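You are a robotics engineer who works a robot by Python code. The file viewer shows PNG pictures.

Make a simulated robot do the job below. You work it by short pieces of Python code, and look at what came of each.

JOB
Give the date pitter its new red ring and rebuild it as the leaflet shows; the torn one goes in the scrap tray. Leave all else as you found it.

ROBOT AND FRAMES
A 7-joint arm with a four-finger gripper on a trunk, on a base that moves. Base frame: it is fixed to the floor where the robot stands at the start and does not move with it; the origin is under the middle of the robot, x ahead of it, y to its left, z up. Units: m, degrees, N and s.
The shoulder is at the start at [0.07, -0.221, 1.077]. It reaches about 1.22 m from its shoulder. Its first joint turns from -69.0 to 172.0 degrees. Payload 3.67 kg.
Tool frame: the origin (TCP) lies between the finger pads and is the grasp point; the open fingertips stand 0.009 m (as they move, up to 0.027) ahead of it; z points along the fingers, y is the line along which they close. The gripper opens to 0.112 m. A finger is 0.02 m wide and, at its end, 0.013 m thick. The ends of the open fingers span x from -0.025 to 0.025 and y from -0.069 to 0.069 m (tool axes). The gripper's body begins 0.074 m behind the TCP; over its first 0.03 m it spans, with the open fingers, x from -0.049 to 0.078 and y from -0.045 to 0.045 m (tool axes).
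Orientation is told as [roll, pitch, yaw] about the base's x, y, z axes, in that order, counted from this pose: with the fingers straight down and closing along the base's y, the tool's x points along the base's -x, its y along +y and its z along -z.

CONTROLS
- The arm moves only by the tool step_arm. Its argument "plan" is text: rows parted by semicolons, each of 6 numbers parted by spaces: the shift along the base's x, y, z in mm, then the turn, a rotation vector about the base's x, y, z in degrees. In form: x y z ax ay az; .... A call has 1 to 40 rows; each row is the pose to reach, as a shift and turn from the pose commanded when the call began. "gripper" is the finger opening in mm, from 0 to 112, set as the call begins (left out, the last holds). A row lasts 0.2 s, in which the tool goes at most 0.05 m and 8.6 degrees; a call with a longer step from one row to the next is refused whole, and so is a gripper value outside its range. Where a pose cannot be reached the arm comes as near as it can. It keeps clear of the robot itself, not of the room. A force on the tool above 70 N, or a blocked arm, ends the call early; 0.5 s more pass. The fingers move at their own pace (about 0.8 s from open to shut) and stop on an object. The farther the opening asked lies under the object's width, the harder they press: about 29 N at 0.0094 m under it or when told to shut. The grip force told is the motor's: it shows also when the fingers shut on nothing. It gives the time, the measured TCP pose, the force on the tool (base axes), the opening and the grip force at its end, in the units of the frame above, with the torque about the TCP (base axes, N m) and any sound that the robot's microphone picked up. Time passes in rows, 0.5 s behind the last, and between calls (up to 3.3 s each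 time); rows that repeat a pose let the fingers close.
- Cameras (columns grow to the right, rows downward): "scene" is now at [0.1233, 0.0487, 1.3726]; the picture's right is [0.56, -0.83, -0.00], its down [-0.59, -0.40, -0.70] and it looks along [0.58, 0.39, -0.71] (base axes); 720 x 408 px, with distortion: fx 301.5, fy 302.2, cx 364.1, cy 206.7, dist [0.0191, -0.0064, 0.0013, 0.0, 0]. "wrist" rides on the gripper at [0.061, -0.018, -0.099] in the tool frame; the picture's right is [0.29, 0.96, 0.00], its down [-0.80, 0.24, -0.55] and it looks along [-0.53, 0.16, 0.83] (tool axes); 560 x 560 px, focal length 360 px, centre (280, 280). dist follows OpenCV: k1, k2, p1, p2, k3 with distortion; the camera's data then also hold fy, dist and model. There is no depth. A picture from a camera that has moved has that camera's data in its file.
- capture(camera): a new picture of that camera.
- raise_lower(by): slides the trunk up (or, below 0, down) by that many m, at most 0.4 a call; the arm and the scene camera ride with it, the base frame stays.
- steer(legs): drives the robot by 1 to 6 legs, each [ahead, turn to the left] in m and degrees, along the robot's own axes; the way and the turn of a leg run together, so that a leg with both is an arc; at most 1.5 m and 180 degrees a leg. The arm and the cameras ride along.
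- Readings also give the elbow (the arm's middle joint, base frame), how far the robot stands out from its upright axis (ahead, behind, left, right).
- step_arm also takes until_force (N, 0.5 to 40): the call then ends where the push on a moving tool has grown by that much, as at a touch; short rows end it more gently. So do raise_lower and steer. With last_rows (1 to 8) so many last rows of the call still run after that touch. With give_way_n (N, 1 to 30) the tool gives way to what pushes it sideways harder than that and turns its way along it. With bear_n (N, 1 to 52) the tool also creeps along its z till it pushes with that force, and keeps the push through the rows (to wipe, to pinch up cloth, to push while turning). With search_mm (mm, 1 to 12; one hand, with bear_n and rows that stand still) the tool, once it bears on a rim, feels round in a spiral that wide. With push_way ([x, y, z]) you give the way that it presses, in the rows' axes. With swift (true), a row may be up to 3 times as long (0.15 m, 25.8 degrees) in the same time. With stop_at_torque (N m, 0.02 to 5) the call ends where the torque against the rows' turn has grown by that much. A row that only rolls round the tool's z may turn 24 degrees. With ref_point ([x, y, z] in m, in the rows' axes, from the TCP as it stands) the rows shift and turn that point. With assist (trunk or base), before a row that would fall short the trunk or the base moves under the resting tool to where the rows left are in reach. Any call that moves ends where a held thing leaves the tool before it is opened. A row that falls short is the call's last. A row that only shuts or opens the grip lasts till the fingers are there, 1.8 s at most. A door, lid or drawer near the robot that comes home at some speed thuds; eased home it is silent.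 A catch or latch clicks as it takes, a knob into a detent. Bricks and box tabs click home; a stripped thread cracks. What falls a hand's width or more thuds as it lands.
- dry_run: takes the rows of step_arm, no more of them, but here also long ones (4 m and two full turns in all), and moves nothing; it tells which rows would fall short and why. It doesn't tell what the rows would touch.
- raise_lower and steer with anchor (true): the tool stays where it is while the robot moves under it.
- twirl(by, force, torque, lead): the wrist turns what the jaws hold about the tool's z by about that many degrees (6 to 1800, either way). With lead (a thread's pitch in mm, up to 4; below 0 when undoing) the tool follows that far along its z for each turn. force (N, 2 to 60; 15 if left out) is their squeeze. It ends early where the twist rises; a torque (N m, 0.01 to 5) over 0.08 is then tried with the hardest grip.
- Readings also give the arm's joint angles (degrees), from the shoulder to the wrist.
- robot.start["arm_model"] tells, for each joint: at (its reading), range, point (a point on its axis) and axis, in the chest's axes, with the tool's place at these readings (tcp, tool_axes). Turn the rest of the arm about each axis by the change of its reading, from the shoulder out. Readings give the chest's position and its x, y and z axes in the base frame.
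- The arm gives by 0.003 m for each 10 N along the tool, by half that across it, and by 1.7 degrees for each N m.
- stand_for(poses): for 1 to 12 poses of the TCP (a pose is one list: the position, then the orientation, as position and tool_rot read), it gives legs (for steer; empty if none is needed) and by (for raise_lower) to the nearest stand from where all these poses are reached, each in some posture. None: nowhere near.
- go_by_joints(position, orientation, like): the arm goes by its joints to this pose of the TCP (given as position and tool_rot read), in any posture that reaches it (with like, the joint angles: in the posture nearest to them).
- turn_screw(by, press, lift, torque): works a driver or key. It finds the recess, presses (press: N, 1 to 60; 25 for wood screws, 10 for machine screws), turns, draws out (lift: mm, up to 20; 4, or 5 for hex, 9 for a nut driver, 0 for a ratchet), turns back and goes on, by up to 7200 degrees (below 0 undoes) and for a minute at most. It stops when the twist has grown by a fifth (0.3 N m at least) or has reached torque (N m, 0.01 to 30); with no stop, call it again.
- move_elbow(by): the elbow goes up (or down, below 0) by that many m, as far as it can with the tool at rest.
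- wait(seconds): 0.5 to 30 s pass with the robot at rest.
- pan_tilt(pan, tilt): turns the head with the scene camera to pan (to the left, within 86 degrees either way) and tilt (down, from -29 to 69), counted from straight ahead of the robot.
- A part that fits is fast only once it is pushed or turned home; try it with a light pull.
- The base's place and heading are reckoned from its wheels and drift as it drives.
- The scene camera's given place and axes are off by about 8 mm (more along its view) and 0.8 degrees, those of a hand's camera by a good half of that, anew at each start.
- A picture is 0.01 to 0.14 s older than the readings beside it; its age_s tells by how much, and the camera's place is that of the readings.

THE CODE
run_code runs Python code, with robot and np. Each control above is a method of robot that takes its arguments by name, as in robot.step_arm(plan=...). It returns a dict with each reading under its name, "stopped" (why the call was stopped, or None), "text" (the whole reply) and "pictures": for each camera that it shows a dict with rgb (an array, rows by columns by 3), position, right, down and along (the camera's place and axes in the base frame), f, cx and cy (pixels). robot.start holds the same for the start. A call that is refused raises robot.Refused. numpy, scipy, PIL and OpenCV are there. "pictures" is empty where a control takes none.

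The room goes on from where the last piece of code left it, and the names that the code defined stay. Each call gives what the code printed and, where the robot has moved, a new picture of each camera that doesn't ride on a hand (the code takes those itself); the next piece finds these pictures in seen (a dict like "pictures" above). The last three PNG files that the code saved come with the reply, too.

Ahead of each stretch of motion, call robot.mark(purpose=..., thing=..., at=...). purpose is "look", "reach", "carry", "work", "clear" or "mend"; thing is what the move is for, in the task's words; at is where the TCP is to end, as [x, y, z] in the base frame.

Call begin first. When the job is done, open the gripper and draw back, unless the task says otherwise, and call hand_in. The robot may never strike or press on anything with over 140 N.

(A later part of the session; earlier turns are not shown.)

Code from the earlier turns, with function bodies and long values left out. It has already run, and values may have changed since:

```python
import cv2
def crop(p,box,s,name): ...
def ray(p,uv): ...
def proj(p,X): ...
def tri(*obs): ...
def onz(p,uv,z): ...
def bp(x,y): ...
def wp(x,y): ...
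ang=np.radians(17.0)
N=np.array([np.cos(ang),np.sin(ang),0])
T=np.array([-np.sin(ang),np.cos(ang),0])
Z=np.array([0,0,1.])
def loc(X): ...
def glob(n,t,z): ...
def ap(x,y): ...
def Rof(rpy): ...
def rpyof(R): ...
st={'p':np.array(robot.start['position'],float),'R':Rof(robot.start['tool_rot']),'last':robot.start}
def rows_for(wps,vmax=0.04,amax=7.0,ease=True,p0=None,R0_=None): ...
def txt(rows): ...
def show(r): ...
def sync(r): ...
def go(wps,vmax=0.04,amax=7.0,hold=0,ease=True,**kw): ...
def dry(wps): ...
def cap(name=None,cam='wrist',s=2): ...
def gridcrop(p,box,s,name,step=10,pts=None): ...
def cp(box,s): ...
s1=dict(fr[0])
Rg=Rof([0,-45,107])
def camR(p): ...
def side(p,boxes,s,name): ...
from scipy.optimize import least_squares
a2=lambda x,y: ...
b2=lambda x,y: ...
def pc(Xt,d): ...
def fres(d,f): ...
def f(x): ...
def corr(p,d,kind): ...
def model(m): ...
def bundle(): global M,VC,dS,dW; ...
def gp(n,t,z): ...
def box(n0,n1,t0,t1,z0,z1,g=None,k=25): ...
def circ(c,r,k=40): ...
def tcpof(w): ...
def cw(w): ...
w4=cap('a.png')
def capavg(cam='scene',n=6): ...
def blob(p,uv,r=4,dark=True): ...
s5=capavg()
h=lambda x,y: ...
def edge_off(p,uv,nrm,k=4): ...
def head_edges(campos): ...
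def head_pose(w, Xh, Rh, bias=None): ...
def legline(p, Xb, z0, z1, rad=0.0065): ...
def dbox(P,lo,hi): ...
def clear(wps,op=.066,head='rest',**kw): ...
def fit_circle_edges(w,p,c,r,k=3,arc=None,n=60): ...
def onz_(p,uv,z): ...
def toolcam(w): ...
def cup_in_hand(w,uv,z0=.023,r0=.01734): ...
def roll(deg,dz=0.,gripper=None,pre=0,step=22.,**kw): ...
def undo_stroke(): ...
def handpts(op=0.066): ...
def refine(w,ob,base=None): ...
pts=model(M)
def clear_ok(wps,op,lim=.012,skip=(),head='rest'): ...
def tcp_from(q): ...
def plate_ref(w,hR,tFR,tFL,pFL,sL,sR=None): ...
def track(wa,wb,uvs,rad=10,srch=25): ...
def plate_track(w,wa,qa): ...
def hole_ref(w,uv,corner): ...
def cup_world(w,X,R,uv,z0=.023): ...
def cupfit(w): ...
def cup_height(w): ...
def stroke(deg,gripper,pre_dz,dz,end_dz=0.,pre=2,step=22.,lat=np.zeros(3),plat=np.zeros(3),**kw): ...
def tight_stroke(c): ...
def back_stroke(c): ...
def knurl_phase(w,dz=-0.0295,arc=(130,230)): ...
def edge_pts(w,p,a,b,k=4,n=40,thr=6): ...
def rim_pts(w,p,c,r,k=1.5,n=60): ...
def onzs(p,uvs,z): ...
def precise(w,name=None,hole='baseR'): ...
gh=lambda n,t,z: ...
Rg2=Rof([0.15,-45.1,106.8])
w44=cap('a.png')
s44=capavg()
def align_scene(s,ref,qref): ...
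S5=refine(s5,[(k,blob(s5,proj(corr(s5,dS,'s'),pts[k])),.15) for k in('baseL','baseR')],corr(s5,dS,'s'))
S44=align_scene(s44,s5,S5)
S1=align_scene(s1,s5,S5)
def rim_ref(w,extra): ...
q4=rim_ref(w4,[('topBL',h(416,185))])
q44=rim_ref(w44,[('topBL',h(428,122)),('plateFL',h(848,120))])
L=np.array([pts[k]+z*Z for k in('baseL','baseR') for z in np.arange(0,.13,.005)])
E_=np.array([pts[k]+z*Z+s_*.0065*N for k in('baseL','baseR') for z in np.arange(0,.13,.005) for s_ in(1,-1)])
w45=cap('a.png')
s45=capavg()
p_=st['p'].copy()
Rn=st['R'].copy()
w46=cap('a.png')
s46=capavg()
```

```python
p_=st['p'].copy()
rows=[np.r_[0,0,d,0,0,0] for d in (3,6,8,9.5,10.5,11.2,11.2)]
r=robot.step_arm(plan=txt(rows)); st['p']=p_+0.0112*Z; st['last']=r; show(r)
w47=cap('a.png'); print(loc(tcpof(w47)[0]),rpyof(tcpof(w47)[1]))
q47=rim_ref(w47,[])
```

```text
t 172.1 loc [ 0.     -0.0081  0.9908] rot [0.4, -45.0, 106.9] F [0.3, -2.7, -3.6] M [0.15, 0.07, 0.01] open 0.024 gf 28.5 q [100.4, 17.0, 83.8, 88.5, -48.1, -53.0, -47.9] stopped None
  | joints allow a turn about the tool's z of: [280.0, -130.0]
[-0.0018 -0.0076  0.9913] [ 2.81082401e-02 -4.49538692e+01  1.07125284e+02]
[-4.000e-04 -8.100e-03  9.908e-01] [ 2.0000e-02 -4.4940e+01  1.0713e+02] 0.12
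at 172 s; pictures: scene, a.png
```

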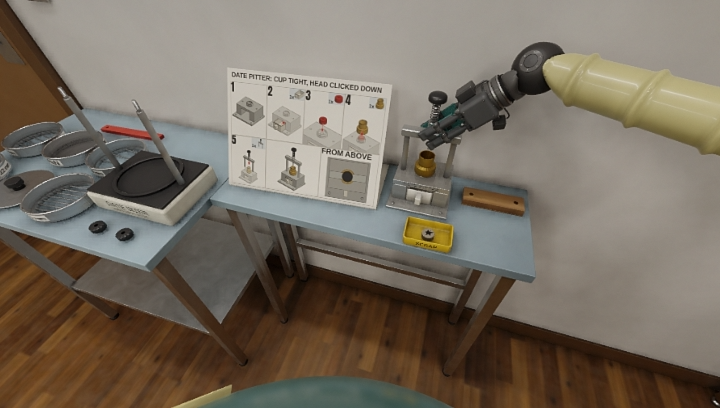

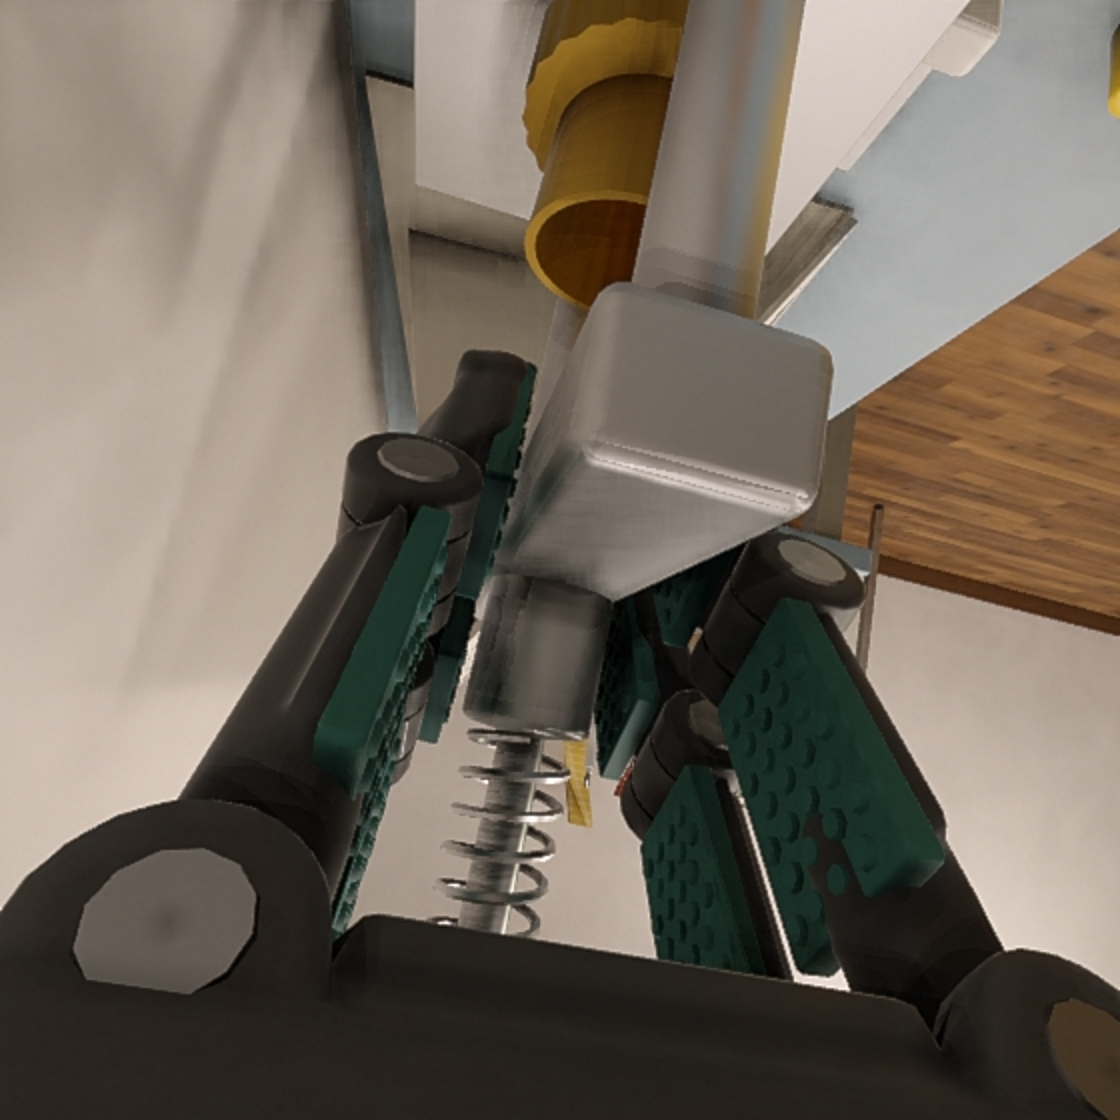

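```python
p_=st['p'].copy()
rows=[np.r_[0,0,d,0,0,0] for d in (1.1,2.2)]
r=robot.step_arm(plan=txt(rows)); st['p']=p_+0.0022*Z; st['last']=r; show(r)
w48=cap(None); q48=rim_ref(w48,[])
```

```text
t 172.6 loc [ 2.000e-04 -8.000e-03  9.909e-01] rot [0.3, -44.8, 106.9] F [-0.5, -2.4, -7.5] M [0.03, 0.0, -0.01] open 0.024 gf 29.0 q [100.6, 17.0, 83.7, 88.5, -48.1, -53.1, -47.8] stopped None
  | joints allow a turn about the tool's z of: [280.0, -130.0]
[-0.     -0.0077  0.9908] [  0.35 -44.74 106.85] 0.12
at 173 s; pictures: scene
```

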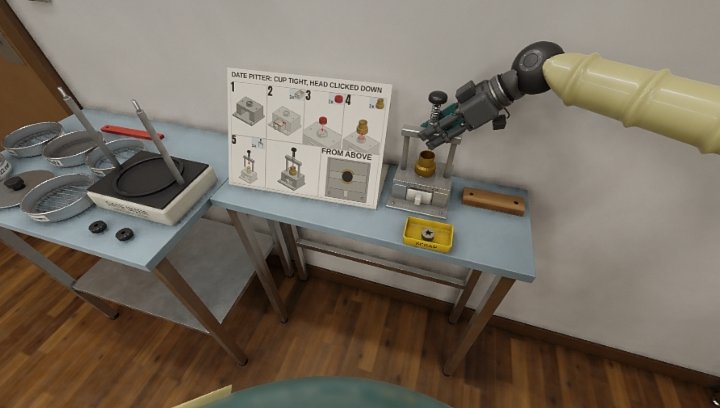

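```python
p_=st['p'].copy(); zt_=Rg[:,2]
end=glob(-0.10,-0.17,1.12)
robot.mark(purpose='clear',thing="the date pitter",at=list(end))
rows=[np.r_[0,0,-3,0,0,0]]*2+[np.r_[-d*zt_-3*Z,0,0,0] for d in (8,32,64,100)]
fin=(end-p_)*1000; last=rows[-1][:3]
for u in (0.25,0.55,0.85,1.0): rows.append(np.r_[last+(fin-last)*u+np.array([0,0,0]),0,0,0])
r=robot.step_arm(plan=txt(rows),gripper=70); st['p']=end; st['last']=r; show(r)
w49=cap('a.png')
s49=capavg(); gridcrop(s49,(375,85,535,255),7,'b.png'); gridcrop(s1,(375,85,535,255),7,'c.png')
```

```text
t 175.1 loc [-0.0984 -0.1677  1.1199] rot [0.2, -44.7, 106.9] F [-0.4, -0.4, 0.3] M [0.02, 0.01, -0.02] open 0.0694 gf 0.0 q [108.3, 36.4, 88.5, 101.7, -42.3, -63.2, -47.0] stopped None
  | joints allow a turn about the tool's z of: [290.0, -140.0]
at 175 s; pictures: scene, a.png, b.png, c.png
```

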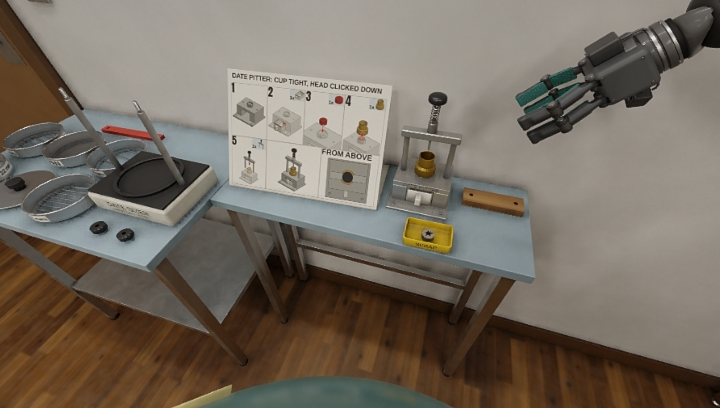

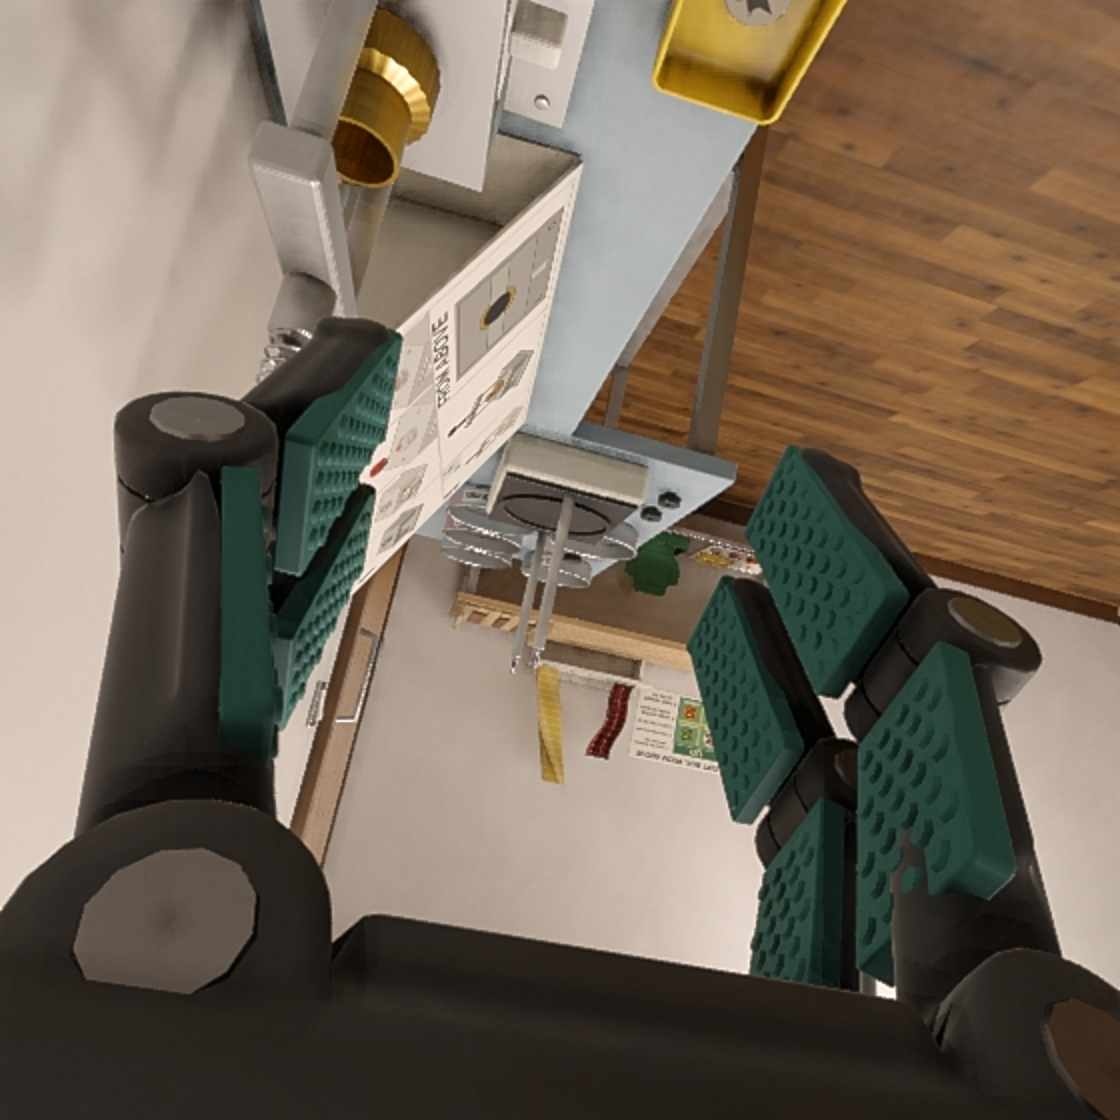

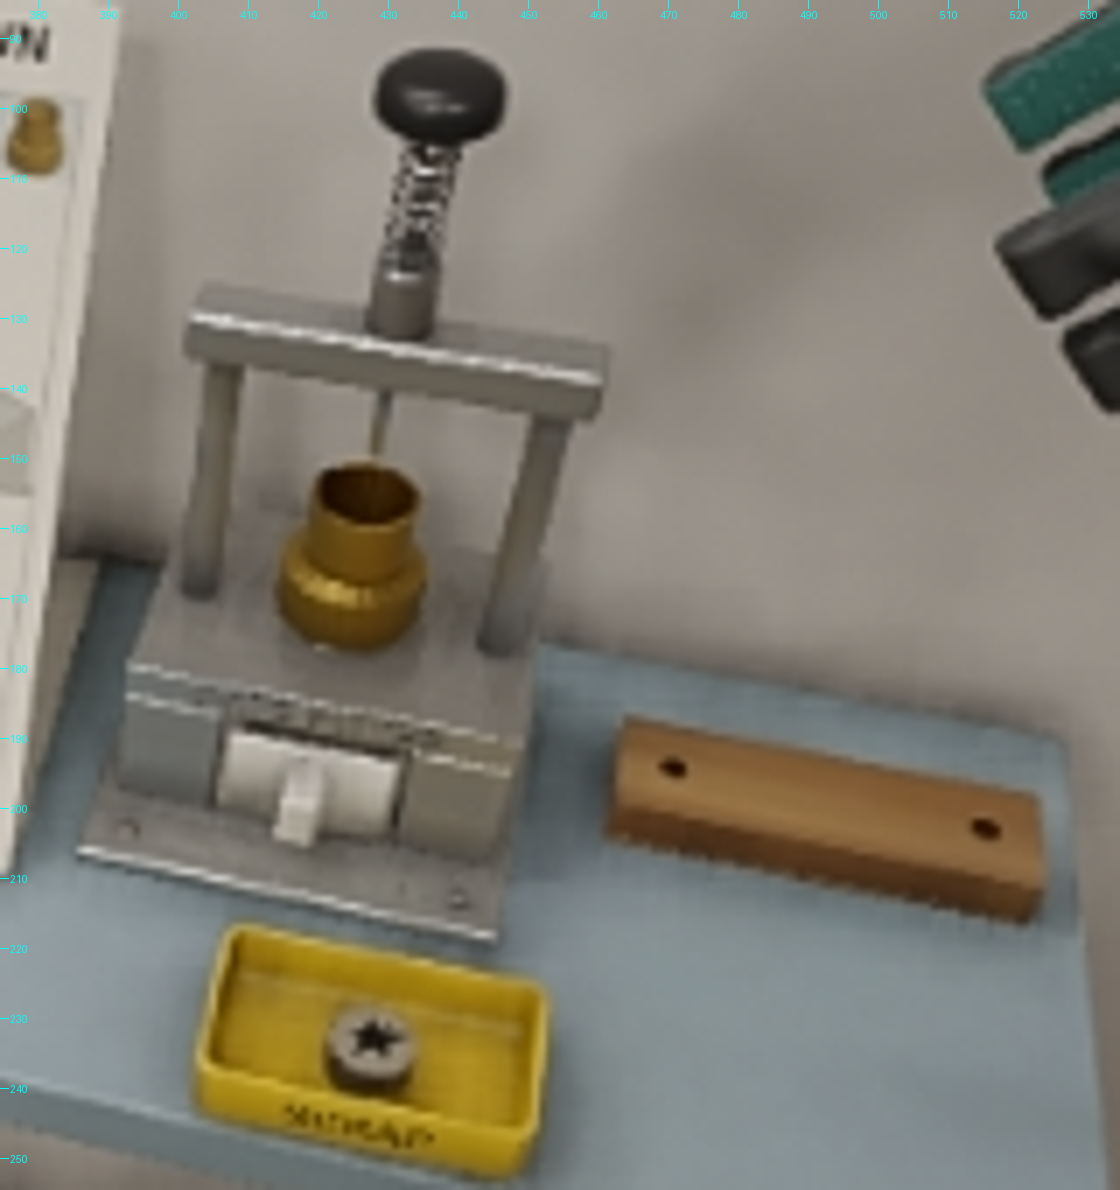

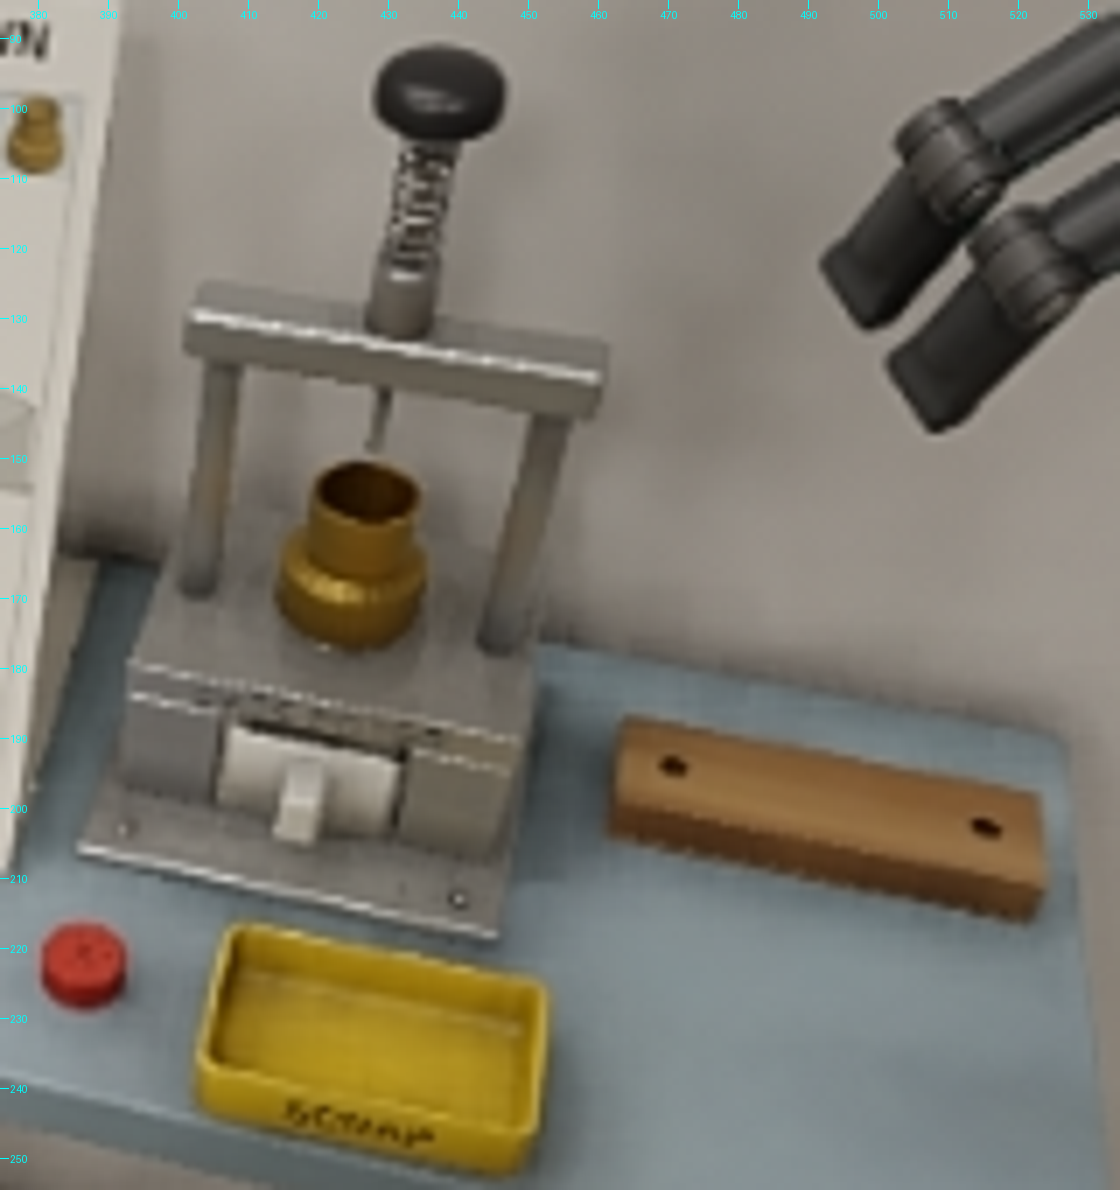

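Request:
hand_in()

```text
Handed in.
```

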